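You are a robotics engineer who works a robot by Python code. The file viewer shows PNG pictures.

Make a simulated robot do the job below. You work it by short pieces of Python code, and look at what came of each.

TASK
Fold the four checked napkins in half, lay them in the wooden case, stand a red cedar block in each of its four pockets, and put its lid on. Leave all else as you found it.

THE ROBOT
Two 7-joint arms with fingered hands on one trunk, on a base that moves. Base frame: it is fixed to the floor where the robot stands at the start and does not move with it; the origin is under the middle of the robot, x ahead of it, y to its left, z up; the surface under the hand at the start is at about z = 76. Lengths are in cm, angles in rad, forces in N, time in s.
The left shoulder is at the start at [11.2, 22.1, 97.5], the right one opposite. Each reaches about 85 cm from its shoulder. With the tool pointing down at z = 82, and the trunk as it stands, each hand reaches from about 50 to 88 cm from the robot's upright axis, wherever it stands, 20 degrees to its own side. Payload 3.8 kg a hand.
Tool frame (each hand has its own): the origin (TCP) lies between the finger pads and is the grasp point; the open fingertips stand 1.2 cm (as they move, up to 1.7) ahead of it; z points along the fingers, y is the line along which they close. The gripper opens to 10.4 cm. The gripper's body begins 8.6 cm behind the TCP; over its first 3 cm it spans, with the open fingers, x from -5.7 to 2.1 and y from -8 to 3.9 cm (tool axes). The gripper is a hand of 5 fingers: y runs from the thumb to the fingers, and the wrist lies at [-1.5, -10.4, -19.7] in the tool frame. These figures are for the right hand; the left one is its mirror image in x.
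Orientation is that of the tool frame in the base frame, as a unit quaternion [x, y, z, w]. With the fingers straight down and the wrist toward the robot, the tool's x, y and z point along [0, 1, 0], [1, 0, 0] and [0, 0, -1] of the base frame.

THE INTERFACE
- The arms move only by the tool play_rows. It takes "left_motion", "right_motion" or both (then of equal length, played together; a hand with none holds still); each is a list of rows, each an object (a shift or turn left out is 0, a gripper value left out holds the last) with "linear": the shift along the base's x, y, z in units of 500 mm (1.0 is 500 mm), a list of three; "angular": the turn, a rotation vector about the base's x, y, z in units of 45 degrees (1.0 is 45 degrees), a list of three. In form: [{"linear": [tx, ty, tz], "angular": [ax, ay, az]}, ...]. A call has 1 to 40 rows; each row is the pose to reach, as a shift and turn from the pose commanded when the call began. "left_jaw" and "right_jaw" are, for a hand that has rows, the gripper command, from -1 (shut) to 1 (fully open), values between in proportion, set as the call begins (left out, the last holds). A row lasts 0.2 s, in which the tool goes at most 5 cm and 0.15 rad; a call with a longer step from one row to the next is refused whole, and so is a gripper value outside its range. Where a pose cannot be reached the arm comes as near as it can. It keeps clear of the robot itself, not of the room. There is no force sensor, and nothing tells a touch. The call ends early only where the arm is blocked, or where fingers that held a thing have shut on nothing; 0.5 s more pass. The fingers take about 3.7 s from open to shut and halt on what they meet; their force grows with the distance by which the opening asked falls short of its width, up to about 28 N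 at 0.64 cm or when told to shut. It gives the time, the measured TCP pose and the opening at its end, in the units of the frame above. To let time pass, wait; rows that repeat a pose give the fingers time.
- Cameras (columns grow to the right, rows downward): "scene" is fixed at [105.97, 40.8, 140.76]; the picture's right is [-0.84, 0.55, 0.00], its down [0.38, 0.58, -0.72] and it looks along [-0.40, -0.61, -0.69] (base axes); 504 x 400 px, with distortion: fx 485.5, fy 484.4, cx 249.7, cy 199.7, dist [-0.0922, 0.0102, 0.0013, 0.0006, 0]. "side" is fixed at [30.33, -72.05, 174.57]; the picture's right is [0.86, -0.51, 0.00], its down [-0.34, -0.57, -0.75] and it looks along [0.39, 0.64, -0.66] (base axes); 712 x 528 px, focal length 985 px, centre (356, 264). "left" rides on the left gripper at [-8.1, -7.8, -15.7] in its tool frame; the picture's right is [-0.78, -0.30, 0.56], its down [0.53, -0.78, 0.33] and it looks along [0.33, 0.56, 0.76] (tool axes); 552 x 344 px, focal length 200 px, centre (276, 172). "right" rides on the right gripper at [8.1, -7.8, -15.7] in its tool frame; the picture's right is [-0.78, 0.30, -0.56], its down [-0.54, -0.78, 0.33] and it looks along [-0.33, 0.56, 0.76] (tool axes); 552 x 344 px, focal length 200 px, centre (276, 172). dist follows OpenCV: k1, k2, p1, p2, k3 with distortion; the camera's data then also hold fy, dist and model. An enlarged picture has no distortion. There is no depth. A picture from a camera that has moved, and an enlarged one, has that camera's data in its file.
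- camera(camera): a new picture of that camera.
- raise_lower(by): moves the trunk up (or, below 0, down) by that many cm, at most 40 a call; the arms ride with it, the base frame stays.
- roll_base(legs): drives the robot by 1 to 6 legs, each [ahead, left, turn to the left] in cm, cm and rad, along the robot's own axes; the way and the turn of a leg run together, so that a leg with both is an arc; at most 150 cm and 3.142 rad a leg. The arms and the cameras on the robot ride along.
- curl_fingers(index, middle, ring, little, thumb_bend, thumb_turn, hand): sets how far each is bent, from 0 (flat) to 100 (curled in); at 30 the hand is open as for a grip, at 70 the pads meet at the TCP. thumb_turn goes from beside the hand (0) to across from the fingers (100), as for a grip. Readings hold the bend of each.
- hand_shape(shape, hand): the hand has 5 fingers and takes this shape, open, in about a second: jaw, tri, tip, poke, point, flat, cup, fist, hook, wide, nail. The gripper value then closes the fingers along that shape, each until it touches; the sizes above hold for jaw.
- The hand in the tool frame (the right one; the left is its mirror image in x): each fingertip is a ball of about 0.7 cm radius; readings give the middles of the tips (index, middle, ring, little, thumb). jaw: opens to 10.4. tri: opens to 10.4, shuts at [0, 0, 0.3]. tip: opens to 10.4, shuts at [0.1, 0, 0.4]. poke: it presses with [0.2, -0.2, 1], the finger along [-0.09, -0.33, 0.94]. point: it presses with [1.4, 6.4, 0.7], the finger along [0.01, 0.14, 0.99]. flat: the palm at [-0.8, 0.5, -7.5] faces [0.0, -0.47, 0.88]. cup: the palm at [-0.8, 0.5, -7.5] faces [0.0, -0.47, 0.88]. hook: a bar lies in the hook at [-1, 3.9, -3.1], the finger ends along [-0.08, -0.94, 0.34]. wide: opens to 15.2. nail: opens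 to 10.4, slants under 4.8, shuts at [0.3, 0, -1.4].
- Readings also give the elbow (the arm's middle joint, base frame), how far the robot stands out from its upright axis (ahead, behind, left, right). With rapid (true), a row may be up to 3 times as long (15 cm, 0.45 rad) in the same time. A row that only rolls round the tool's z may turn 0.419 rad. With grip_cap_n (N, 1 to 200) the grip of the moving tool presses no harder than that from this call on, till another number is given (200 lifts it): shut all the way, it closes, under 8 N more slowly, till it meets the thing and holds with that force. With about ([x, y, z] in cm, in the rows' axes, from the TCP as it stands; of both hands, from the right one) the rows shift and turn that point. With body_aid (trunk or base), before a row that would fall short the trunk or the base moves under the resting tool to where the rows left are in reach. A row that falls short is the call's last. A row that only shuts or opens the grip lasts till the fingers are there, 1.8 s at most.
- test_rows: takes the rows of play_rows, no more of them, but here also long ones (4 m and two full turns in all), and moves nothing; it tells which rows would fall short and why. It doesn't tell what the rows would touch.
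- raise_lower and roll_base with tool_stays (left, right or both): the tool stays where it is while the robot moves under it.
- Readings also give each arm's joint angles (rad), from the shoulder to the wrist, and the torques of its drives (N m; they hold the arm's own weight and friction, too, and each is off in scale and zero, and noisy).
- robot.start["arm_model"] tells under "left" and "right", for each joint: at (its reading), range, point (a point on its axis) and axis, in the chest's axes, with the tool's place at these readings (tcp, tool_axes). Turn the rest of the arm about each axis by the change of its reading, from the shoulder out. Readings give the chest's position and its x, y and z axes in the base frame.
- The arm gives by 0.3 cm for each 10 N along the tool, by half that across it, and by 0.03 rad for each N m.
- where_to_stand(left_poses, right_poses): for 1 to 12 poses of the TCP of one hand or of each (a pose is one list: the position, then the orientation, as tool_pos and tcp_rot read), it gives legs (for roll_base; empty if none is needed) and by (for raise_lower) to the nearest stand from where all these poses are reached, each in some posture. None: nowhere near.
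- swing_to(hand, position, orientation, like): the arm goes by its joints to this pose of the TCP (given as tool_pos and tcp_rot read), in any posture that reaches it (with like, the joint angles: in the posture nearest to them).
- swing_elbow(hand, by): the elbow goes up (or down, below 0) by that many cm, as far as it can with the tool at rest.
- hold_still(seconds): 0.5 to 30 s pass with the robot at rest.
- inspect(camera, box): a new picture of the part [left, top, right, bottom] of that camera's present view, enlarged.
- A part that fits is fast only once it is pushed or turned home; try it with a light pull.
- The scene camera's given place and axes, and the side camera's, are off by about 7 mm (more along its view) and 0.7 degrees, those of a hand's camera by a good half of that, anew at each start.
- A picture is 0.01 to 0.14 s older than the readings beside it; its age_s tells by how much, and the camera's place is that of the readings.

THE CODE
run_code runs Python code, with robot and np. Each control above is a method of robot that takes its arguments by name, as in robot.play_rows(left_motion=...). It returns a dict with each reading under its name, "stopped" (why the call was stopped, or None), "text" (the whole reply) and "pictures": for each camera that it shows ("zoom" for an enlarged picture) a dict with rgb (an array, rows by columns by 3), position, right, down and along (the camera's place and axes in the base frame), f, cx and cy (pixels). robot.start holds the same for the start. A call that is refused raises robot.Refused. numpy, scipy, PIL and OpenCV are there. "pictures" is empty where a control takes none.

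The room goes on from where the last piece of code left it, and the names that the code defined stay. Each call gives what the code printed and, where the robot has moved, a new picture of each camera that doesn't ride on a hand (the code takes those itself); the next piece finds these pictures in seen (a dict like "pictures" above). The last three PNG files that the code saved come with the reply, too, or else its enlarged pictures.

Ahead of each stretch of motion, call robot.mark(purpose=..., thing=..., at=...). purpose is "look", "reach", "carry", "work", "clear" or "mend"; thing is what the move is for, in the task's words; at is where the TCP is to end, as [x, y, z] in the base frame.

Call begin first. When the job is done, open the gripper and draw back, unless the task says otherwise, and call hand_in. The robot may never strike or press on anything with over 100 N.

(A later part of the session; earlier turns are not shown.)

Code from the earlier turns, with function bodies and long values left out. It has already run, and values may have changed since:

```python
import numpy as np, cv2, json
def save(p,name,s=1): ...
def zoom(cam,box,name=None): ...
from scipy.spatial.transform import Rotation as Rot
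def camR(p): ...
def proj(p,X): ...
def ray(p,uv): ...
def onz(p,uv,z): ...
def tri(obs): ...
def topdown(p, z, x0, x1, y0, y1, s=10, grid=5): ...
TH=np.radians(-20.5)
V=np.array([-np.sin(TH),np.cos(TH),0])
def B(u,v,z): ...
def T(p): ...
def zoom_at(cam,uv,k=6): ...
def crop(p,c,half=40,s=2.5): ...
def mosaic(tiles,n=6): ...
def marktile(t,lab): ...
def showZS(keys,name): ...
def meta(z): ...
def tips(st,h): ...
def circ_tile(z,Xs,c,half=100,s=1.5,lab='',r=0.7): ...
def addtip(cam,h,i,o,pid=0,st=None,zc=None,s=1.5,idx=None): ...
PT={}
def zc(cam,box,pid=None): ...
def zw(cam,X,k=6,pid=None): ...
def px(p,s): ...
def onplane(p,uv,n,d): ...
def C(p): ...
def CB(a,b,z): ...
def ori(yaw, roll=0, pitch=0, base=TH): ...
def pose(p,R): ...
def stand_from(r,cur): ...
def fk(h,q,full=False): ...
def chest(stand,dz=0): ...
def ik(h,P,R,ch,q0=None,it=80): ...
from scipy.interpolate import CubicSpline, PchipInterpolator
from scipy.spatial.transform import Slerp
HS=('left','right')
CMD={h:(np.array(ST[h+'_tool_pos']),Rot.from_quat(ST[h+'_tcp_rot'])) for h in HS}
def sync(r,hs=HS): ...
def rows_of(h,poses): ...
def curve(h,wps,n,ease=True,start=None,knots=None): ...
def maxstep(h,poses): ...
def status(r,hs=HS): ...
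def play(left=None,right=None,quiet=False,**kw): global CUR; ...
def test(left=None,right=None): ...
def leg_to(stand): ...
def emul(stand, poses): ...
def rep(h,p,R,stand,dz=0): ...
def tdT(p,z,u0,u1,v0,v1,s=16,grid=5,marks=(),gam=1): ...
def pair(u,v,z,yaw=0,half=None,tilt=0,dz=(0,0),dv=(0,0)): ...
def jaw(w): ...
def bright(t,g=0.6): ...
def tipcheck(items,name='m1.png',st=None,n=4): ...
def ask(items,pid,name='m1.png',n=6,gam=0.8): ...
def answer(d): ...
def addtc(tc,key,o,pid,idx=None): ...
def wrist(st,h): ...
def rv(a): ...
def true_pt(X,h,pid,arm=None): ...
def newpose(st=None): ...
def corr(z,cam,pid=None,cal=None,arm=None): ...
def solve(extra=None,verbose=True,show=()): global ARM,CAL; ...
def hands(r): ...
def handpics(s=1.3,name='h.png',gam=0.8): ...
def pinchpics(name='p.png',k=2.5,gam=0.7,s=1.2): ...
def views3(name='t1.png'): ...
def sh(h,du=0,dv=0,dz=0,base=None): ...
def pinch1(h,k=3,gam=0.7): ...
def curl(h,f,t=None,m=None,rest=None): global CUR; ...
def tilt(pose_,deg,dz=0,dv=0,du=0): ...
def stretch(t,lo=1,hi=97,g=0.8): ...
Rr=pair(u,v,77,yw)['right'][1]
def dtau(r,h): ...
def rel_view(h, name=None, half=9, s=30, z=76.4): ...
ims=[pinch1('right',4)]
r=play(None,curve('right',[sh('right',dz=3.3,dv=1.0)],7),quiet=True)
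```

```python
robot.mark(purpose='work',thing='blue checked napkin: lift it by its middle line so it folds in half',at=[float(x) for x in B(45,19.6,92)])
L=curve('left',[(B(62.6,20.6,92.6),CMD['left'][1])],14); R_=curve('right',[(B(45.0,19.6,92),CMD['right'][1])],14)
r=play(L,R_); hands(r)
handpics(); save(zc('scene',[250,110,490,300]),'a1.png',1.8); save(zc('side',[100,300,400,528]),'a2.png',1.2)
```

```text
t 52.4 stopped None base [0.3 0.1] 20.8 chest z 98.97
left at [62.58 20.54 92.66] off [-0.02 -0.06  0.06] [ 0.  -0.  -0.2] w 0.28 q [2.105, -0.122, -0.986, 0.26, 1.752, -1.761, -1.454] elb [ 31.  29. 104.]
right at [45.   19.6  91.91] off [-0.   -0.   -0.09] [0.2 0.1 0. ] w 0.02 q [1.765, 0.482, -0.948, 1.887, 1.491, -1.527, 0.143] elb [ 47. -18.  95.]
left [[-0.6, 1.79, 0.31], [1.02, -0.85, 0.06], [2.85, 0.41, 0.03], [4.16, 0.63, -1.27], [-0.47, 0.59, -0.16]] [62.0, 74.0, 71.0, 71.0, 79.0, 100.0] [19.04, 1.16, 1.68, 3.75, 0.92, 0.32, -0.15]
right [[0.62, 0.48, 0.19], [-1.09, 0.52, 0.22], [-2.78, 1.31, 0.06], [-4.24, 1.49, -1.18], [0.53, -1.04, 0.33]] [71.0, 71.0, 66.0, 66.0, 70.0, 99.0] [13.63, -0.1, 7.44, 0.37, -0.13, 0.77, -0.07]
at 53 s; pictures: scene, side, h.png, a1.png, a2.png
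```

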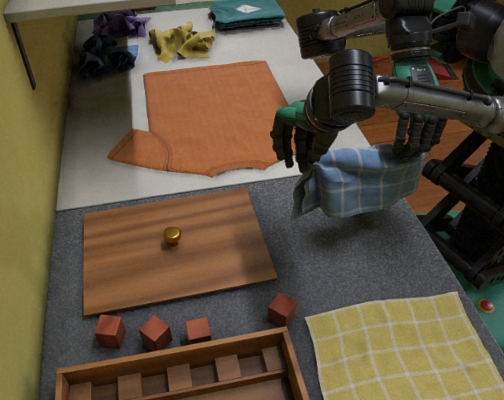

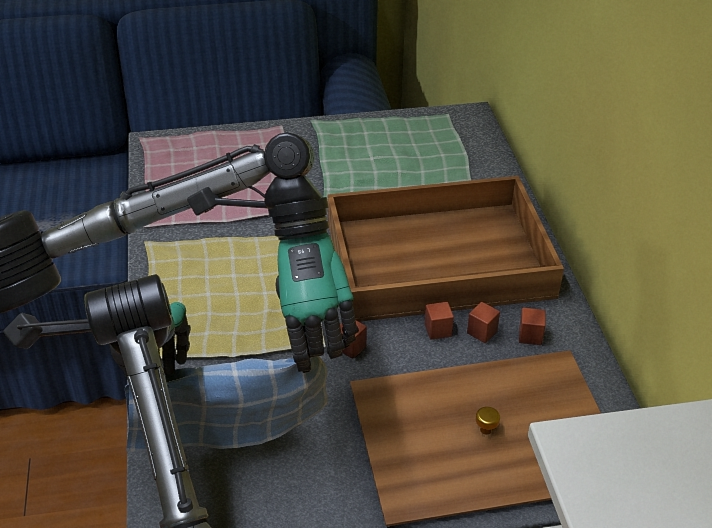

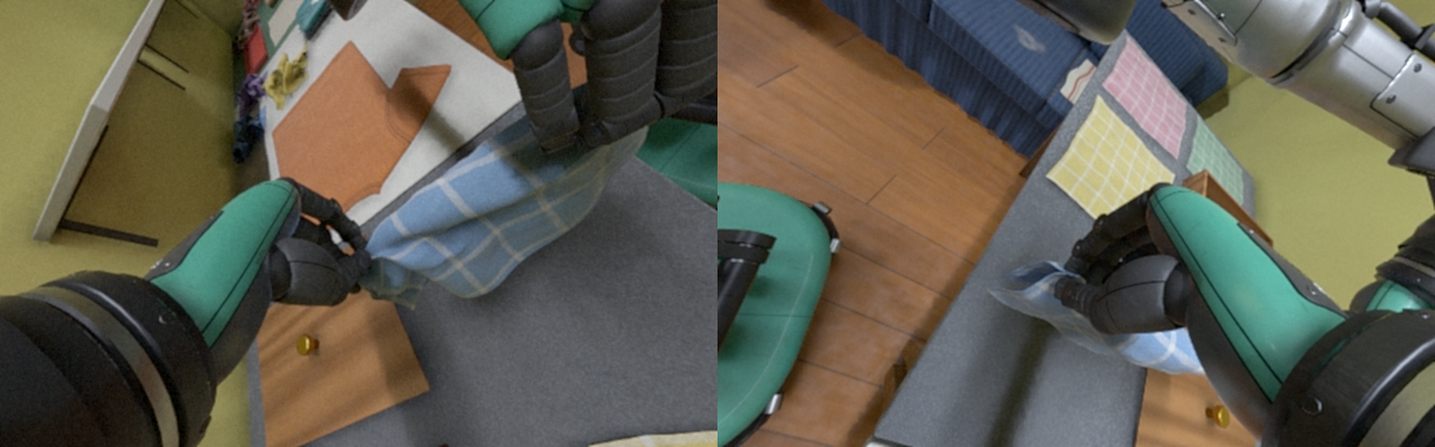

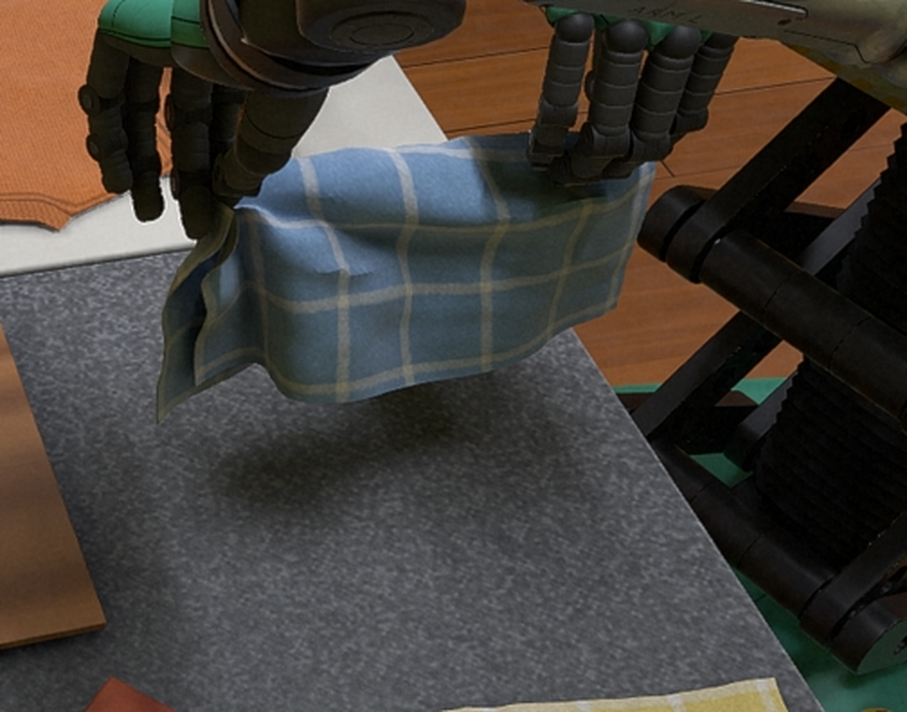

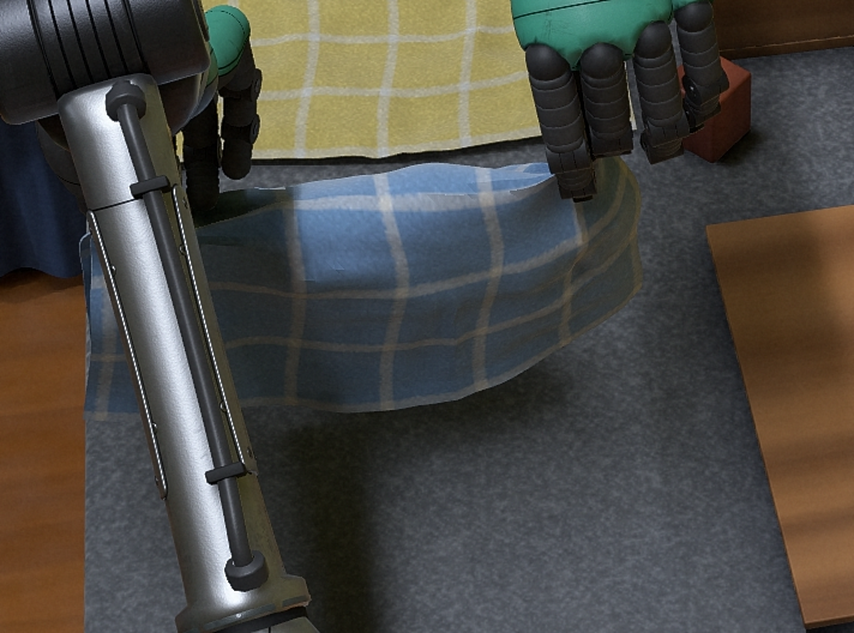

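```python
zr=zc('right',[0,120,200,344],1); zs=zc('scene',[400,60,504,260])
save(bright(np.asarray(zr['rgb'])),'a1.png',2); save(bright(np.asarray(zs['rgb'])),'a2.png',2)
```

```text
at 53 s; pictures: a1.png, a2.png
```

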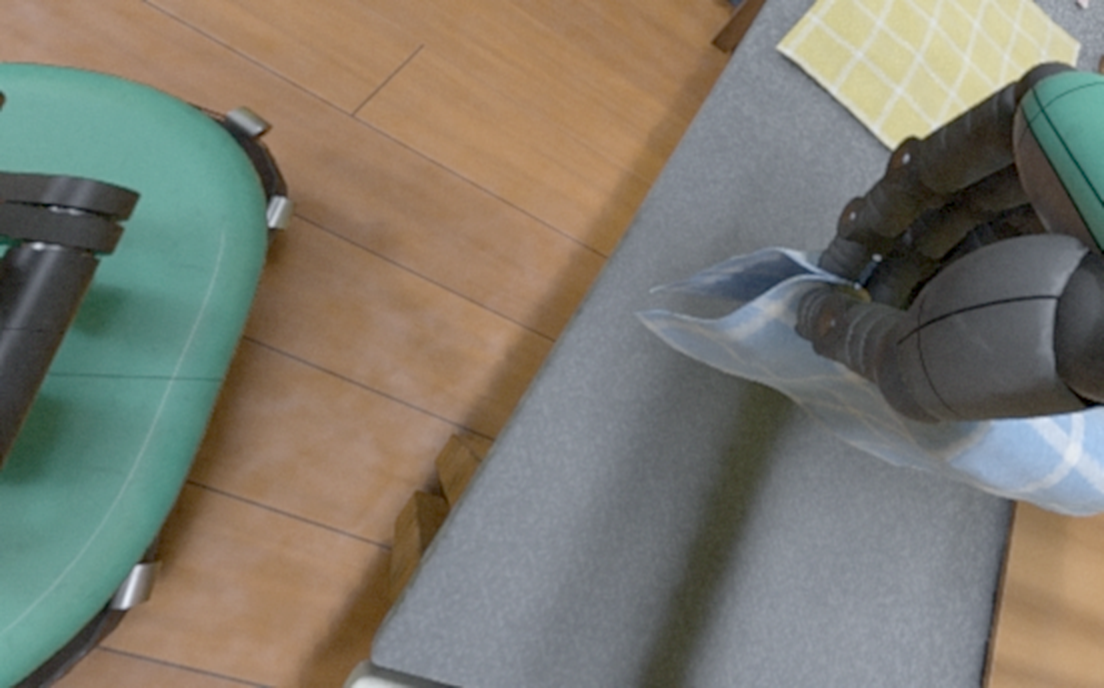

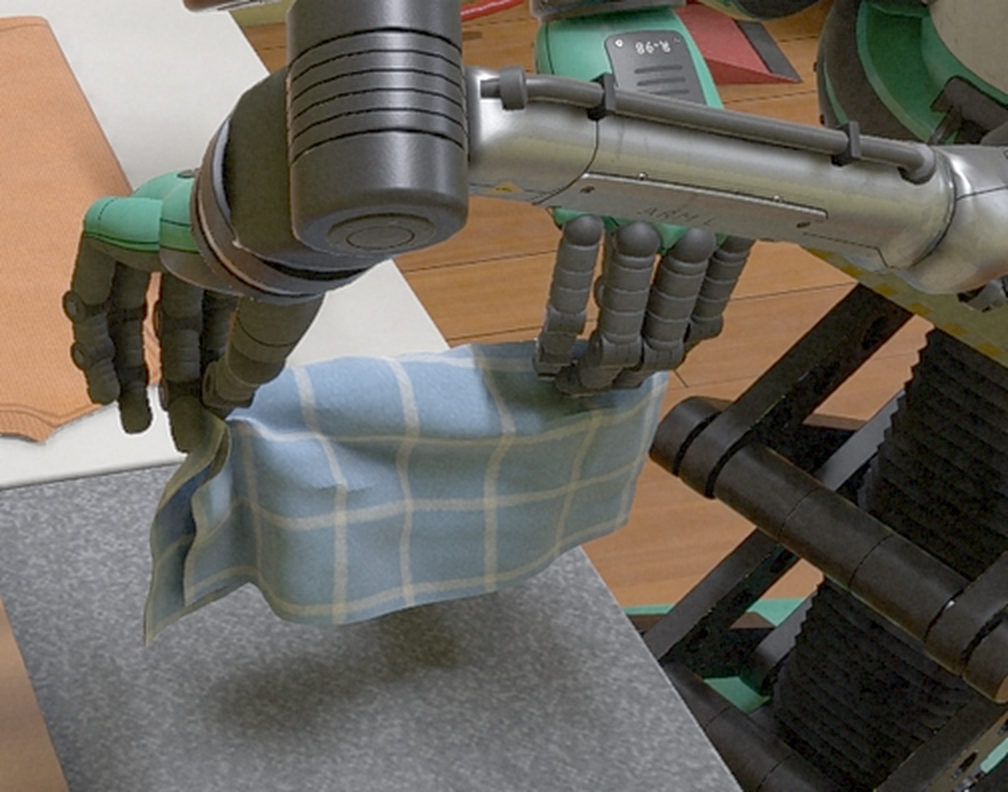

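```python
print('mid seam',tri([(zr,px((28,330),2)),(zs,px((855,535),2))]))
print('left end',tri([(zr,px((55,250),2)),(zs,px((950,610),2))]))
print('base front',[np.round(onz(zr,px(p,2),12),1) for p in[(222,380),(290,210),(268,125),(160,570)]])
ROLL={'left':12,'right':0}; PIT={'left':0,'right':0}
for stand in[(15,52,-6),(15,50,-10),(16,50,-8)]:
    print(stand)
    for v_,z_ in((66,90),(58,86),(48,80)):
        g=pair(87,v_,z_,-0.8,half=8.9)
        for h in HS: print(rep(h,np.round(T(g[h][0]),1),g[h][1],stand))
```

```text
mid seam (array([23.965,  2.808, 68.951]), [array([ -9.2, -16.7]), array([-14.6,  -1.2])])
left end (array([21.684,  7.326, 65.498]), [array([-14.4, -25.6]), array([-25.3,  -1.2])])
base front [array([20.8,  0.3, 12. ]), array([21. , 19.5, 12. ]), array([16. , 29.4, 12. ]), array([ 21.7, -17.2,  12. ])]
(15, 52, -6)
l [95.9 65.9 90. ] err 3.5 2 q [ 2.1   0.19 -0.94  0.08  1.55 -1.56 -1.61] elb [ 57.  73. 104.] wr [ 89.  76. 109.]
r [78.1 66.1 90. ] err 0.7 1 q [ 2.17 -0.35 -1.57  0.35  2.24 -1.34 -0.96] elb [ 50.  39. 103.] wr [ 78.  55. 110.]
l [95.9 57.9 86. ] err 3.2 2 q [ 2.03  0.07 -0.96  0.08  1.58 -1.44 -1.54] elb [ 57.  69. 102.] wr [ 90.  68. 105.]
r [78.1 58.1 86. ] err 0.0 0 q [ 1.86 -0.07 -1.03  0.78  1.6  -1.47 -0.85] elb [53. 30. 97.] wr [ 79.  48. 106.]
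l [95.9 47.9 80. ] err 4.1 2 q [ 1.93 -0.07 -1.    0.11  1.58 -1.26 -1.46] elb [56. 65. 99.] wr [89. 59. 99.]
r [78.1 48.1 80. ] err 0.0 0 q [ 1.7   0.23 -1.05  1.05  1.64 -1.45 -0.92] elb [52. 22. 92.] wr [ 79.  38. 100.]
(15, 50, -10)
l [95.9 65.9 90. ] err 2.6 2 q [ 2.11  0.31 -0.9   0.08  1.51 -1.6  -1.64] elb [ 58.  72. 104.] wr [ 90.  76. 109.]
r [78.1 66.1 90. ] err 2.8 4 q [ 2.17 -0.35 -1.57  0.51  2.23 -1.22 -0.89] elb [ 49.  35. 104.] wr [ 76.  53. 109.]
l [95.9 57.9 86. ] err 1.9 1 q [ 2.04  0.18 -0.95  0.08  1.57 -1.48 -1.58] elb [ 58.  68. 102.] wr [ 91.  68. 105.]
r [78.1 58.1 86. ] err 0.0 0 q [ 1.96 -0.34 -1.01  0.41  1.61 -1.45 -1.  ] elb [ 50.  34. 100.] wr [ 79.  48. 106.]
l [95.9 47.9 80. ] err 2.4 1 q [ 1.94  0.03 -0.98  0.08  1.58 -1.31 -1.51] elb [58. 63. 99.] wr [91. 59. 99.]
r [78.1 48.1 80. ] err 0.0 0 q [ 1.75  0.03 -1.07  0.87  1.63 -1.44 -0.97] elb [51. 23. 93.] wr [ 79.  38. 100.]
(16, 50, -8)
l [95.9 65.9 90. ] err 2.3 1 q [ 2.11  0.26 -0.92  0.08  1.54 -1.6  -1.63] elb [ 58.  72. 104.] wr [ 91.  76. 109.]
r [78.1 66.1 90. ] err 1.5 2 q [ 2.17 -0.35 -1.57  0.47  2.23 -1.27 -0.89] elb [ 51.  36. 104.] wr [ 78.  54. 109.]
l [95.9 57.9 86. ] err 1.6 1 q [ 2.04  0.14 -0.96  0.08  1.58 -1.48 -1.57] elb [ 59.  68. 102.] wr [ 92.  68. 105.]
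r [78.1 58.1 86. ] err 0.0 0 q [ 1.88 -0.18 -1.03  0.72  1.59 -1.45 -0.85] elb [53. 30. 97.] wr [ 79.  48. 106.]
l [95.9 47.9 80. ] err 2.2 1 q [ 1.94 -0.01 -0.98  0.08  1.59 -1.3  -1.5 ] elb [58. 63. 99.] wr [91. 59. 99.]
r [78.1 48.1 80. ] err 0.0 0 q [ 1.71  0.14 -1.07  1.03  1.63 -1.43 -0.89] elb [52. 21. 92.] wr [ 79.  38. 100.]
at 53 s; pictures: none, as the robot has not moved
```

```python
Yb=np.array([0,1.,0])
m=onplane(zs,px((855,535),2),Yb,0.04); print('seam by scene',m,'by right',onplane(zr,px((28,330),2),Yb,0.04))
for p in((672,440),(1000,660)): print(onplane(zs,px(p,2),np.array([1.,0,0]),m[0]))
CC=np.mean([PT[k] for k in('cnr','cnl','cfr','cfl')],0); CC0=CC*[1,1,0]
d=T(PT['cfr']+PT['cfl']-PT['cnr']-PT['cnl']); CY=np.degrees(np.arctan2(d[1],d[0])); ca=TH+np.radians(CY); CU=np.array([np.cos(ca),np.sin(ca),0]); CV=np.array([-np.sin(ca),np.cos(ca),0])
print('case',T(CC),CY)
ROLL={'left':30,'right':-4}; PIT={'left':0,'right':0}
STAND=(14.5,55,-7)
def pr(u,v,z,half=8.9): return pair(u,v,z,CY,half=half,dz=(0,-0.55),dv=(0.8,-0.3))
way=[(73,67,96),(86.3,67.5,89.7),(58,58,87),(86.3,54,84),(86.3,51,81.5),(86.3,49,79.6)]
way[2]=(86.3,58,87)
G=[pr(*w) for w in way]
for g_ in G:
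    for h in HS: print(rep(h,np.round(T(g_[h][0]),1),g_[h][1],STAND))
print(test(emul(STAND,[g_['left'] for g_ in G]),emul(STAND,[g_['right'] for g_ in G])))
print(leg_to(STAND))
```

```text
seam by scene [14.107  0.04  61.511] by right [ 36.648   0.04  103.544]
[ 14.107 -13.841  59.47 ]
[14.107 10.886 59.845]
case [87.178 51.836 82.144] -0.7717486297526652
l [81.9 67.7 96. ] err 0.0 0 q [ 1.75  0.87 -0.81  1.56  1.62 -1.39 -1.  ] elb [51. 94. 96.] wr [ 73.  78. 114.]
r [64.1 66.8 95.4] err 0.0 0 q [ 1.91 -0.01 -1.    1.4   1.57 -1.49 -0.32] elb [52. 31. 98.] wr [ 64.  56. 115.]
l [95.2 68.2 89.7] err 0.0 0 q [ 1.85  0.5  -0.89  0.77  1.55 -1.32 -1.47] elb [56. 84. 97.] wr [ 87.  79. 108.]
r [77.4 67.3 89.2] err 0.0 0 q [ 1.98 -0.3  -1.    0.54  1.56 -1.41 -0.88] elb [ 51.  39. 100.] wr [ 77.  57. 109.]
l [95.2 58.7 87. ] err 0.0 0 q [ 1.82  0.36 -0.94  0.79  1.48 -1.2  -1.34] elb [57. 80. 96.] wr [ 87.  69. 105.]
r [77.4 57.8 86.4] err 0.0 0 q [ 1.82  0.04 -1.03  0.97  1.59 -1.45 -0.83] elb [52. 29. 96.] wr [ 77.  47. 106.]
l [95.2 54.7 84. ] err 0.0 0 q [ 1.79  0.28 -0.97  0.76  1.45 -1.13 -1.32] elb [57. 78. 95.] wr [ 87.  65. 102.]
r [77.4 53.8 83.4] err 0.0 0 q [ 1.75  0.16 -1.04  1.08  1.6  -1.43 -0.86] elb [51. 26. 94.] wr [ 77.  43. 103.]
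l [95.2 51.7 81.5] err 0.0 0 q [ 1.77  0.21 -0.99  0.7   1.43 -1.07 -1.32] elb [57. 76. 94.] wr [87. 62. 99.]
r [77.4 50.8 81. ] err 0.0 0 q [ 1.7   0.25 -1.05  1.13  1.61 -1.42 -0.91] elb [50. 24. 92.] wr [ 77.  40. 101.]
l [95.2 49.7 79.6] err 0.0 0 q [ 1.76  0.15 -1.    0.63  1.43 -1.02 -1.34] elb [57. 74. 94.] wr [87. 60. 97.]
r [77.4 48.8 79. ] err 0.0 0 q [ 1.66  0.3  -1.05  1.16  1.62 -1.4  -0.95] elb [50. 22. 91.] wr [77. 38. 99.]
every row is in reach
left fingertips at the last pose, as now bent (base frame): [[80.8, 3.1, 79.0], [81.7, 5.8, 80.1], [83.5, 4.8, 80.9], [84.0, 4.6, 82.8], [80.5, 4.3, 79.5]]
right fingertips at the last pose, as now bent (base frame): [[62.8, 2.3, 78.8], [64.5, 2.5, 78.9], [66.1, 3.5, 79.2], [67.5, 3.9, 80.5], [63.0, 0.8, 78.7]]
[20.908677463002057, 53.27084349774469, -0.48496554429844063]
at 53 s; pictures: scene, side
```

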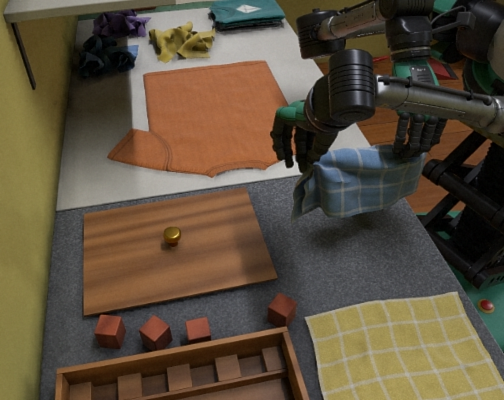

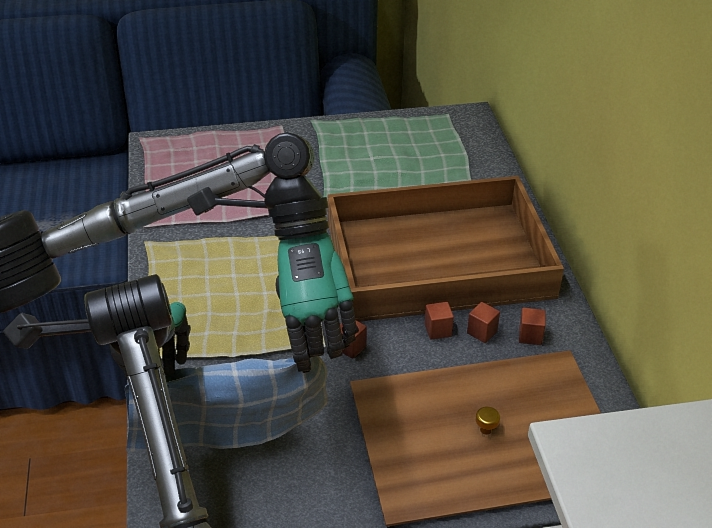

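```python
ROLL={'left':25,'right':-4}
STAND=(15.5,55,-7)
def pair_curve(goals,n,ease=True):
    # both hands along a spline of the pair's middle, the span between them turning and stretching smoothly
    P=[(CMD['left'],CMD['right'])]+[(g['left'],g['right']) for g in goals]
    mid=np.array([(a[0]+b[0])/2 for a,b in P]); d=np.array([a[0]-b[0] for a,b in P])
    par=np.c_[mid,np.linalg.norm(d[:,:2],axis=1),np.unwrap(np.arctan2(d[:,1],d[:,0])),d[:,2]]
    seg=[max(np.linalg.norm(P[i+1][j][0]-P[i][j][0]) for j in(0,1))+1e-3 for i in range(len(P)-1)]
    k=np.r_[0,np.cumsum(seg)]; k/=k[-1]; t=np.arange(1,n+1)/n
    if ease: t=0.35*t+0.65*(3*t**2-2*t**3)
    t=np.clip(t,0,1); X=PchipInterpolator(k,par)(t); out=[]
    for j,s in((0,1),(1,-1)):
        rr=Slerp(k,Rot.concatenate([p[j][1] for p in P]))(t)
        out.append([(x[:3]+s*0.5*np.array([x[3]*np.cos(x[4]),x[3]*np.sin(x[4]),x[5]]),rr[i]) for i,x in enumerate(X)])
    return out
g=pr(73,67,96.3); ge={h:emul(STAND,[g[h]])[0] for h in HS}
robot.mark(purpose='carry',thing='folded blue napkin to the wooden case',at=[float(x) for x in pr(86.3,49,79.6)['right'][0]])
L,R_=pair_curve([ge],14); print(maxstep('left',L),maxstep('right',R_))
r=play(L,R_)
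if not r['stopped']:
    r=robot.roll_base(legs=[leg_to(STAND)]); CUR=r; sync(r); status(r); hands(r); print(r['stands out'])
handpics()
```

```text
(np.float64(2.26), 0.058) (np.float64(1.5), 0.047)
t 55.8 stopped None base [0.3 0.1] 20.8 chest z 99.05
left at [53.09 42.28 96.28] off [-0.02 -0.04 -0.02] [0.1 0.4 0. ] w 0.28 q [1.765, 0.84, -0.796, 1.513, 1.642, -1.487, -0.963] elb [15. 51. 96.]
right at [37.72 33.29 95.65] off [-0.04  0.03 -0.1 ] [-0.  -0.3  0.1] w 0.0 q [1.904, -0.01, -0.993, 1.429, 1.557, -1.499, -0.288] elb [45. -4. 98.]
t 59.4 stopped None base [15.1 56.1] -6.8 chest z 99.03
left at [81.67 69.22 96.33] off [0. 0. 0.] [0. 0. 0.] w 0.28 q [1.759, 0.843, -0.792, 1.52, 1.642, -1.478, -0.963] elb [52. 94. 96.]
right at [63.87 68.27 95.68] off [0. 0. 0.] [0. 0. 0.] w 0.0 q [1.902, -0.01, -0.993, 1.431, 1.557, -1.497, -0.288] elb [53. 32. 98.]
left [[-0.6, 1.79, 0.31], [1.02, -0.85, 0.06], [2.85, 0.41, 0.03], [4.16, 0.63, -1.27], [-0.51, 0.62, -0.15]] [62.0, 74.0, 71.0, 71.0, 79.0, 100.0] [14.68, 2.23, 6.03, 2.34, 0.38, 1.04, -0.08]
right [[0.66, 0.52, 0.15], [-1.09, 0.52, 0.22], [-2.78, 1.31, 0.06], [-4.24, 1.49, -1.18], [0.54, -0.99, 0.28]] [71.0, 71.0, 66.0, 66.0, 70.0, 99.0] [13.89, 0.01, 7.23, 1.55, 0.07, 0.88, -0.03]
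[69.0, 32.0, 50.0, 34.0]
at 60 s; pictures: scene, side, h.png
```

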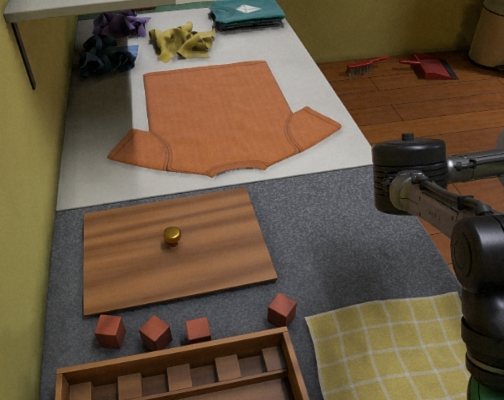

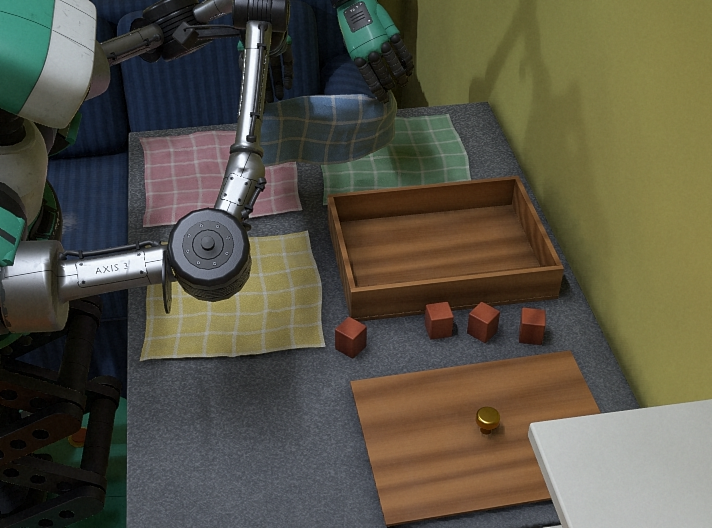

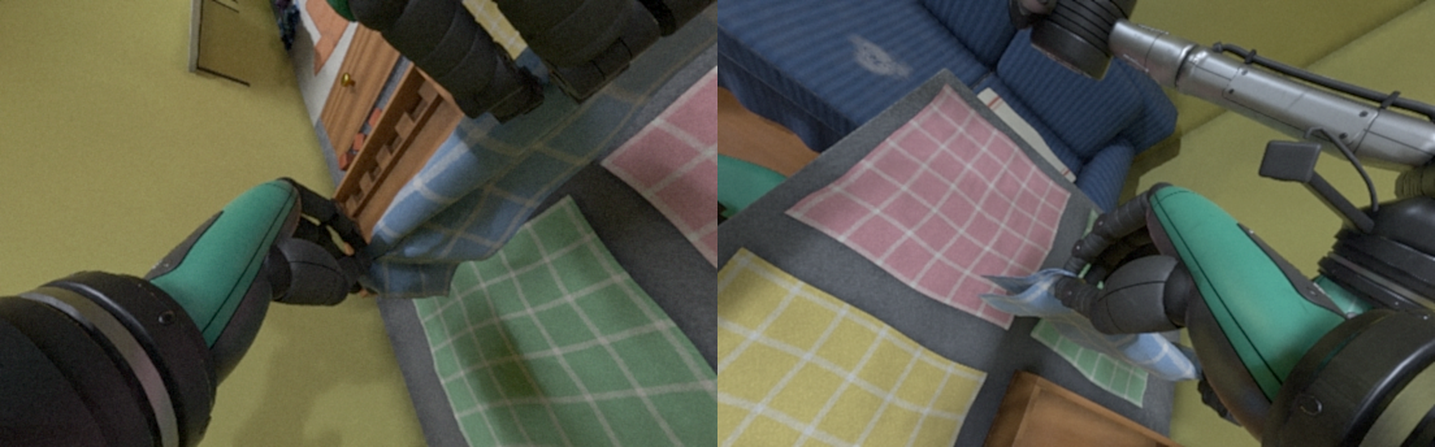

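```python
pid=newpose()
ask([('right',k) for k in('pNL','pFL','pNR','pFR','yNL','yFL','cnl')]+[('left',k) for k in('cfr','cnr','pFR','lidB','lidC')],pid)
tc=tipcheck([('side','left',0),('side','left',2),('side','right',2)],'m2.png')
save(bright(np.asarray(zc('side',[230,40,440,196])['rgb'])),'a1.png',1.5)
```

```text
at 60 s; pictures: m1.png, m2.png, a1.png
```

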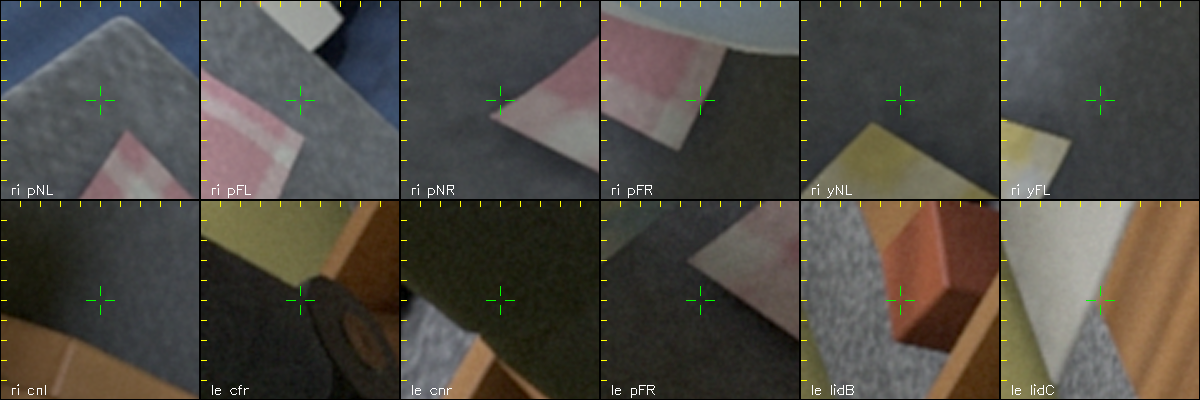

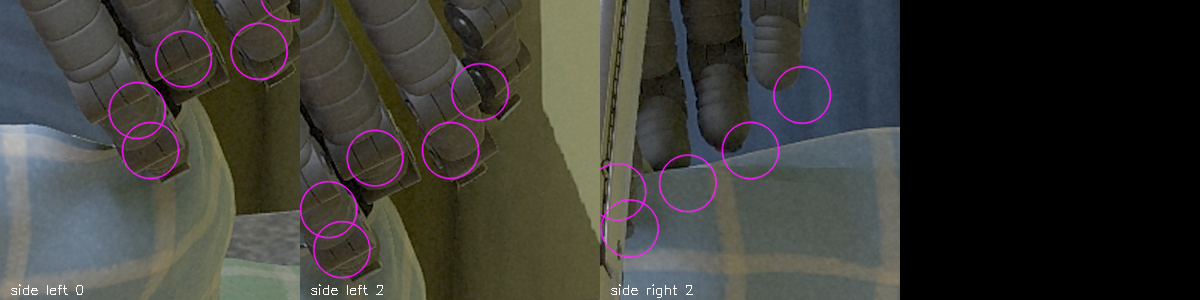

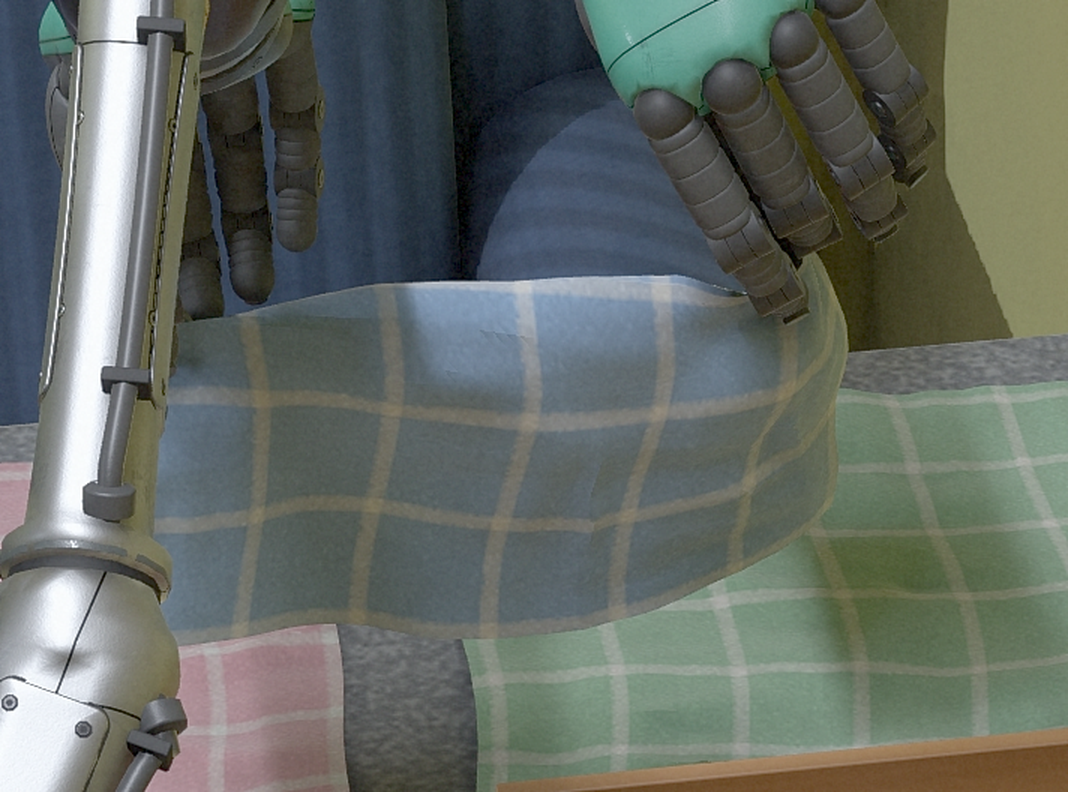

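```python
r=curl('left',67,81,m=58,rest=58)
handpics(); save(bright(np.asarray(zc('side',[230,40,440,196])['rgb'])),'a1.png',1.2)
```

```text
curl left 67 t 61.2 None off [ 0.02  0.14 -0.05] w 0.0 [[-0.58, 1.8, 0.59], [1.13, 1.72, 0.25], [2.84, 2.41, -0.09], [4.21, 2.67, -1.23], [-0.27, 0.75, -0.54]] [60.0, 62.0, 57.0, 57.0, 77.0, 100.0] [15.06, 1.64, 6.15, 2.26, 0.5, 1.02, -0.09]
at 62 s; pictures: scene, side, h.png, a1.png
```

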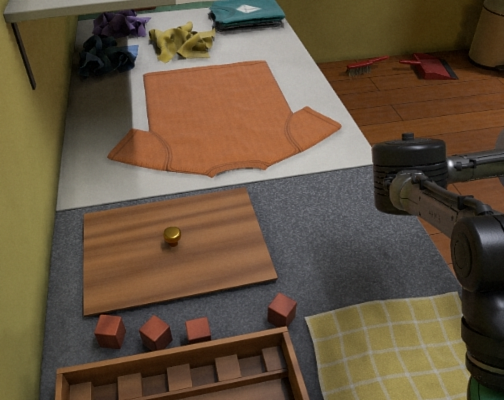

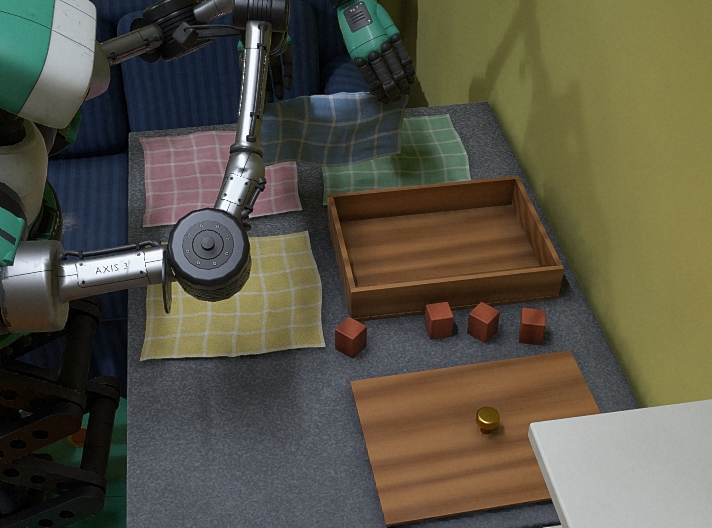

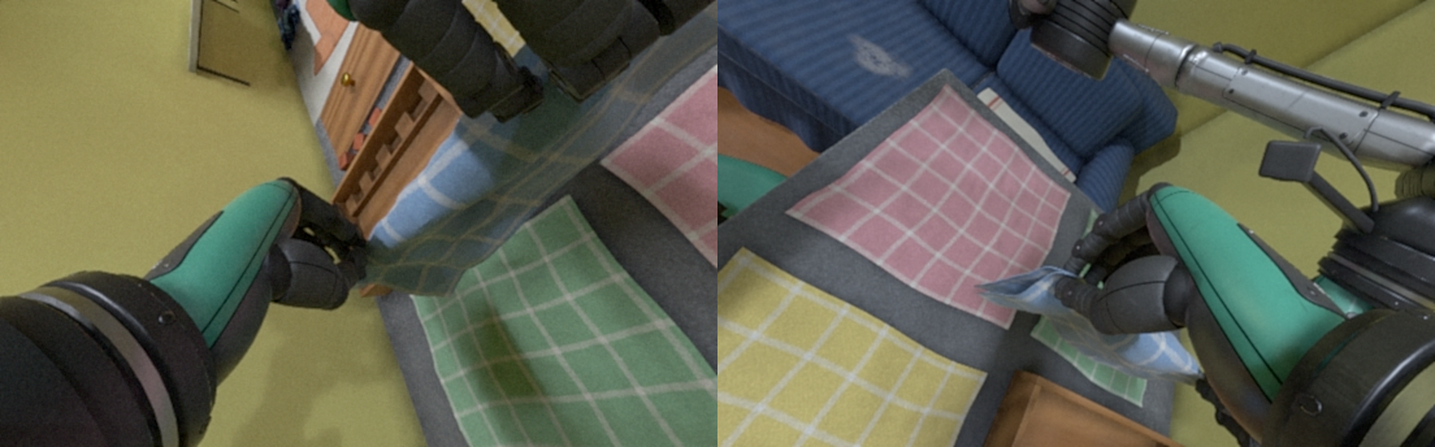

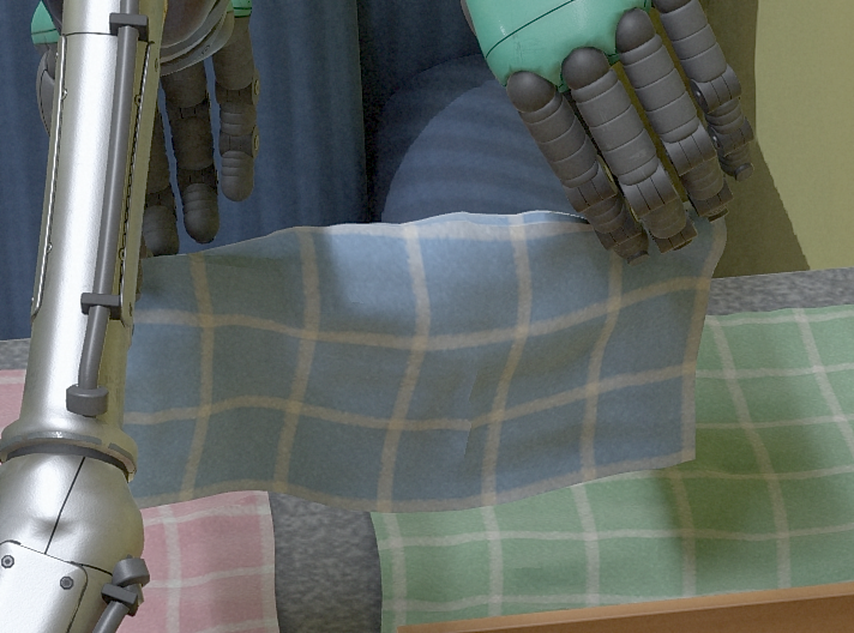

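```python
za=zc('side',[230,40,440,196])
for p in((695,460),(385,512),(140,503)): print(T(onplane(za,px(p,1.2),V,67.5)))
def pr(u,v,z,half=9.0,dv=(1.2,-0.25)): return pair(u,v,z,CY,half=half,dz=(0,-0.55),dv=dv)
G=[pr(81,67.6,93),pr(86.7,66.5,90.0),pr(86.7,62,89.0),pr(86.7,57.5,86.8)]
L,R_=pair_curve(G,20); print(maxstep('left',L)); t=test(L,R_); print(t[:200])
if t.startswith('every'):
    r=play(L,R_); handpics(); save(bright(np.asarray(zc('side',[300,110,600,335])['rgb'])),'a1.png',1.4)
```

```text
[84.463 67.5   85.4  ]
[72.305 67.5   84.431]
[62.942 67.5   86.004]
(np.float64(1.96), 0.002)
every row is in reach
left fingertips at the last pose, as now bent (base frame): [[109.2, 19.9, 85.9], [110.4, 18.8, 86.8], [111.5, 18.2, 87.9], [112.2, 17.7, 89.6], [109.4, 20.9, 87.1]]
right finger
t 67.8 stopped None base [15.1 56.1] -6.8 chest z 99.11
left at [95.72 58.7  86.76] off [ 0.02  0.12 -0.04] [-0.   0.1 -0.1] w 0.0 q [1.871, 0.243, -0.908, 0.59, 1.475, -1.274, -1.382] elb [58. 78. 98.]
right at [77.72 57.4  86.24] off [ 0.02  0.03 -0.01] [ 0.   0.2 -0.1] w 0.0 q [2.03, 0.188, -1.457, 1.059, 2.014, -1.237, -0.857] elb [ 52.  27. 101.]
at 68 s; pictures: scene, side, h.png, a1.png
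```

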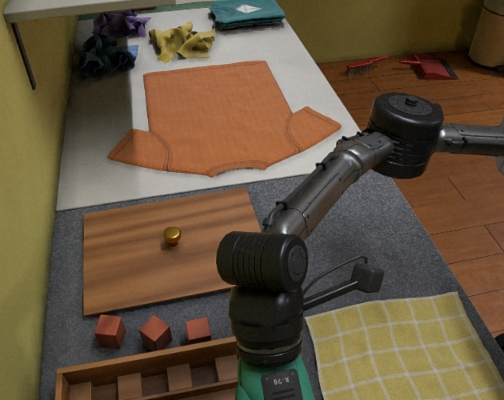

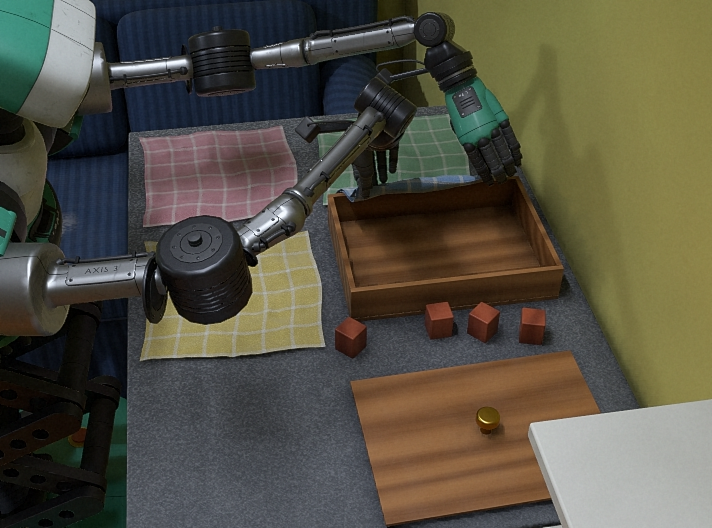

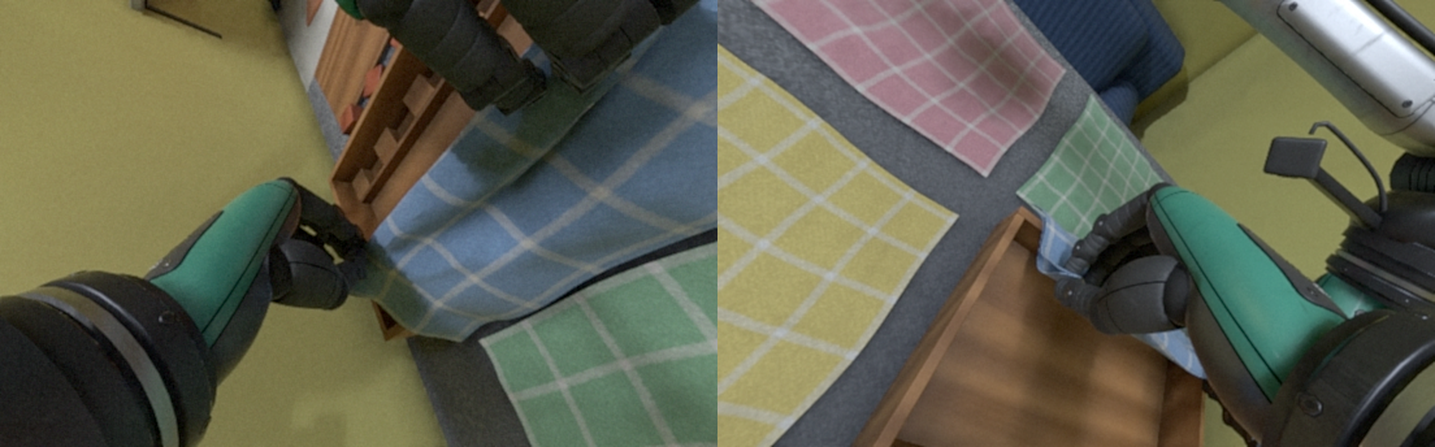

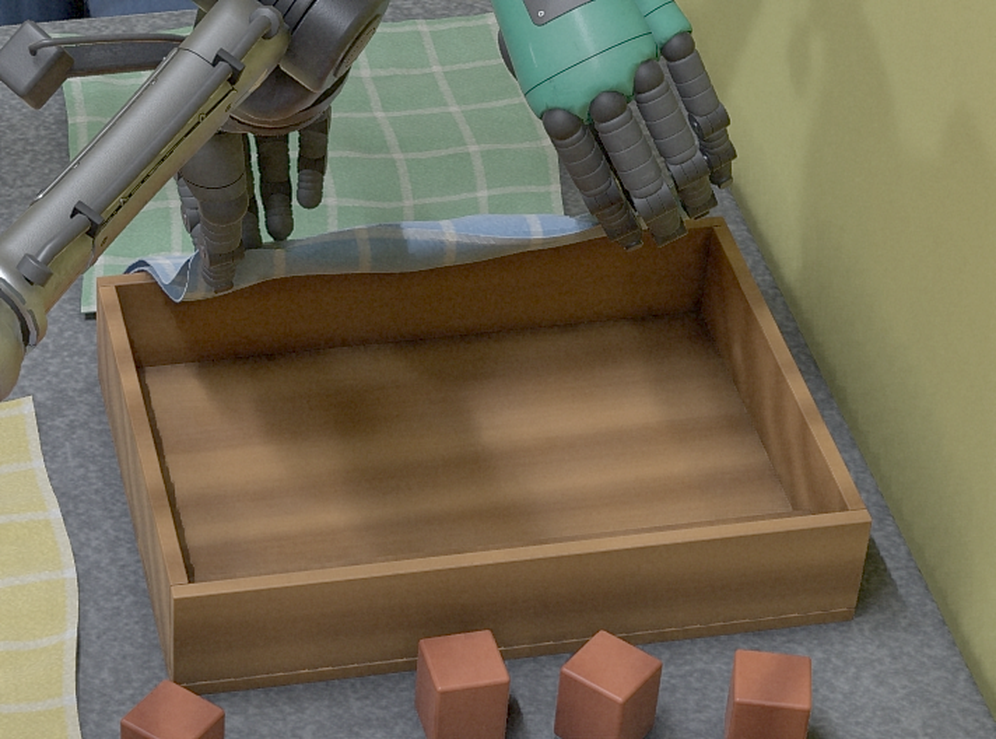

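```python
G=[pr(87,53.5,84),pr(87,50.2,81.5),pr(87,48.6,79.6)]
L,R_=pair_curve(G,14); t=test(L,R_); print(t[:100])
def casepics(name='a1.png'):
    a=bright(np.asarray(zc('side',[310,150,590,340])['rgb'])); b=bright(np.asarray(zc('scene',[40,270,320,400])['rgb']))
    save(np.hstack([a,cv2.resize(b,(int(b.shape[1]*a.shape[0]/b.shape[0]),a.shape[0]))]),name,1.0)
if t.startswith('every'):
    r=play(L,R_); handpics(); casepics()
```

```text
every row is in reach
left fingertips at the last pose, as now bent (base frame): [[106.4, 11.4, 78.
t 71.2 stopped None base [15.1 56.1] -6.8 chest z 98.9
left at [95.87 49.8  79.51] off [-0.13  0.12 -0.09] [-0.1 -0.   0.1] w 0.0 q [1.908, -0.091, -0.944, 0.134, 1.51, -1.082, -1.55] elb [57. 68. 98.]
right at [78.02 48.49 79.09] off [0.02 0.02 0.04] [-0.3 -0.  -0.2] w 0.0 q [1.909, 0.421, -1.475, 1.204, 1.995, -1.199, -0.991] elb [50. 20. 97.]
at 71 s; pictures: scene, side, h.png, a1.png
```

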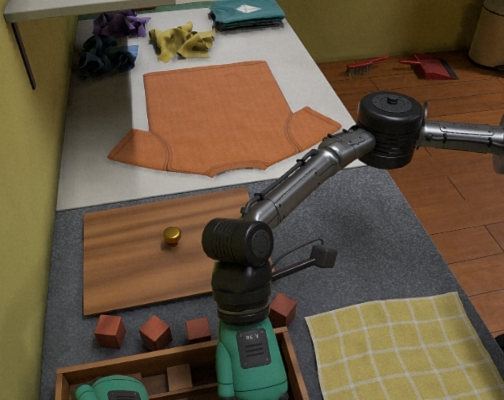

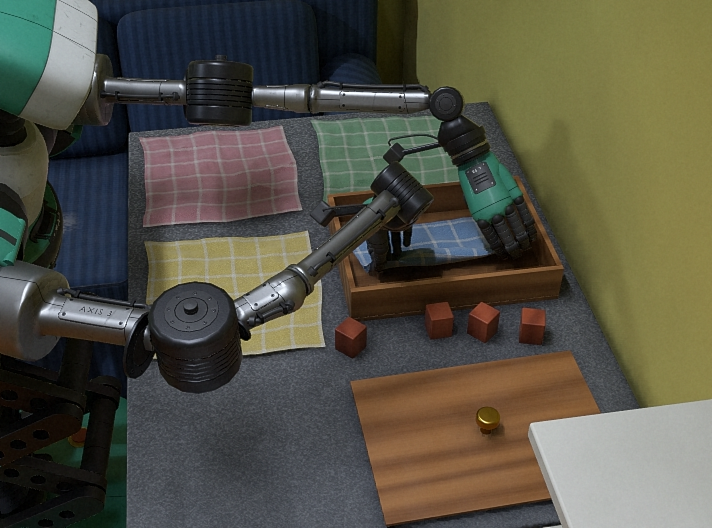

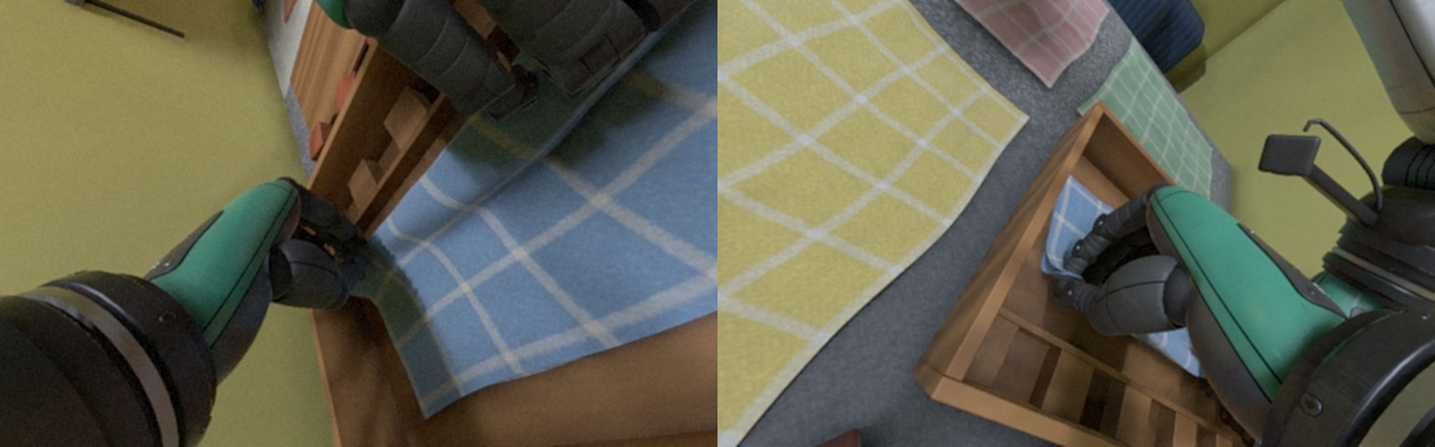

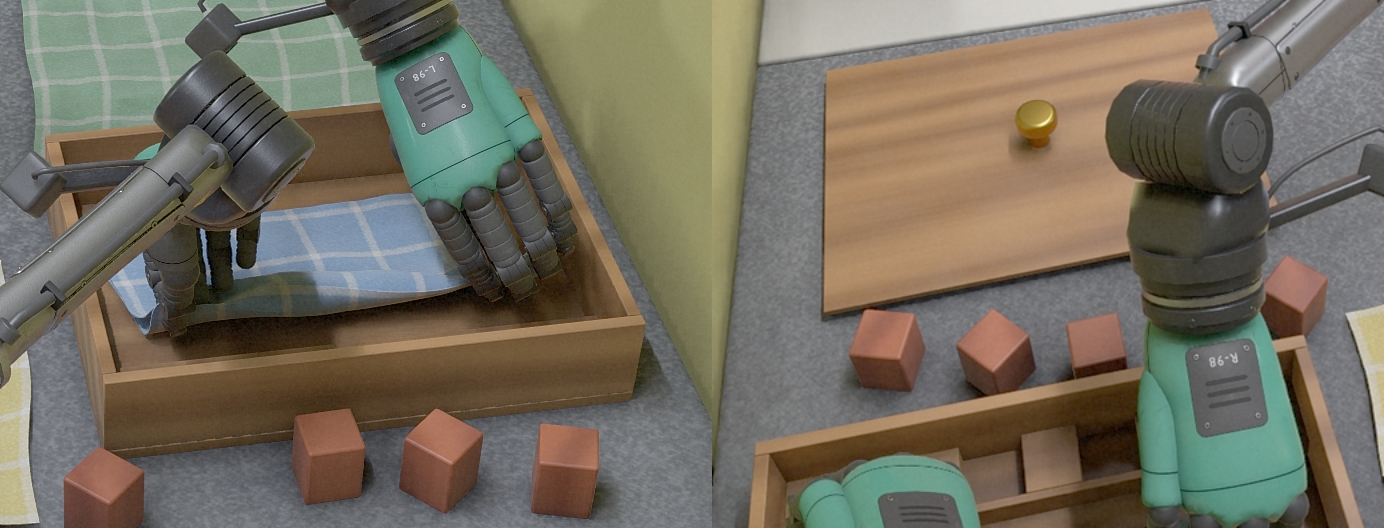

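```python
robot.mark(purpose='clear',thing='folded blue napkin in the case',at=[float(x) for x in B(74,48.5,86)])
L=[CMD['left']]*4+curve('left',[sh('left',du=-0.5,dz=3),sh('left',du=-4,dz=7,dv=0.6)],7)
R_=[CMD['right']]*4+curve('right',[sh('right',dz=3),sh('right',du=-4,dz=7)],7)
r=play(L,R_,left_jaw=jaw(2.6),right_jaw=jaw(2.6)); hands(r)
handpics(); casepics()
```

```text
t 74.5 stopped None base [15.1 56.1] -6.8 chest z 99.05
left at [91.99 50.38 86.52] off [-0.01  0.1  -0.08] [ 0.1 -0.4  0.2] w 2.6 q [1.833, 0.237, -1.026, 0.864, 1.449, -1.183, -1.101] elb [58. 78. 96.]
right at [73.96 48.55 86.06] off [-0.04  0.08  0.01] [ 0.   0.  -0.1] w 2.48 q [2.019, 0.524, -1.449, 1.405, 2.033, -1.243, -0.841] elb [ 49.  18. 100.]
left [[-0.63, 1.98, 0.42], [1.18, 2.01, 0.48], [2.65, 2.09, 0.06], [4.17, 2.24, -1.18], [0.05, -2.07, 0.42]] [60.0, 60.0, 60.0, 60.0, 60.0, 100.0] [20.12, 0.21, 5.18, 3.68, 0.67, 0.87, -0.08]
right [[0.67, 2.0, 0.42], [-1.09, 1.99, 0.42], [-2.78, 2.09, -0.03], [-4.32, 2.14, -1.2], [0.01, -2.08, 0.27]] [60.0, 60.0, 60.0, 60.0, 61.0, 100.0] [16.32, 0.57, 8.55, -0.67, 0.51, 0.52, -0.1]
at 75 s; pictures: scene, side, h.png, a1.png
```

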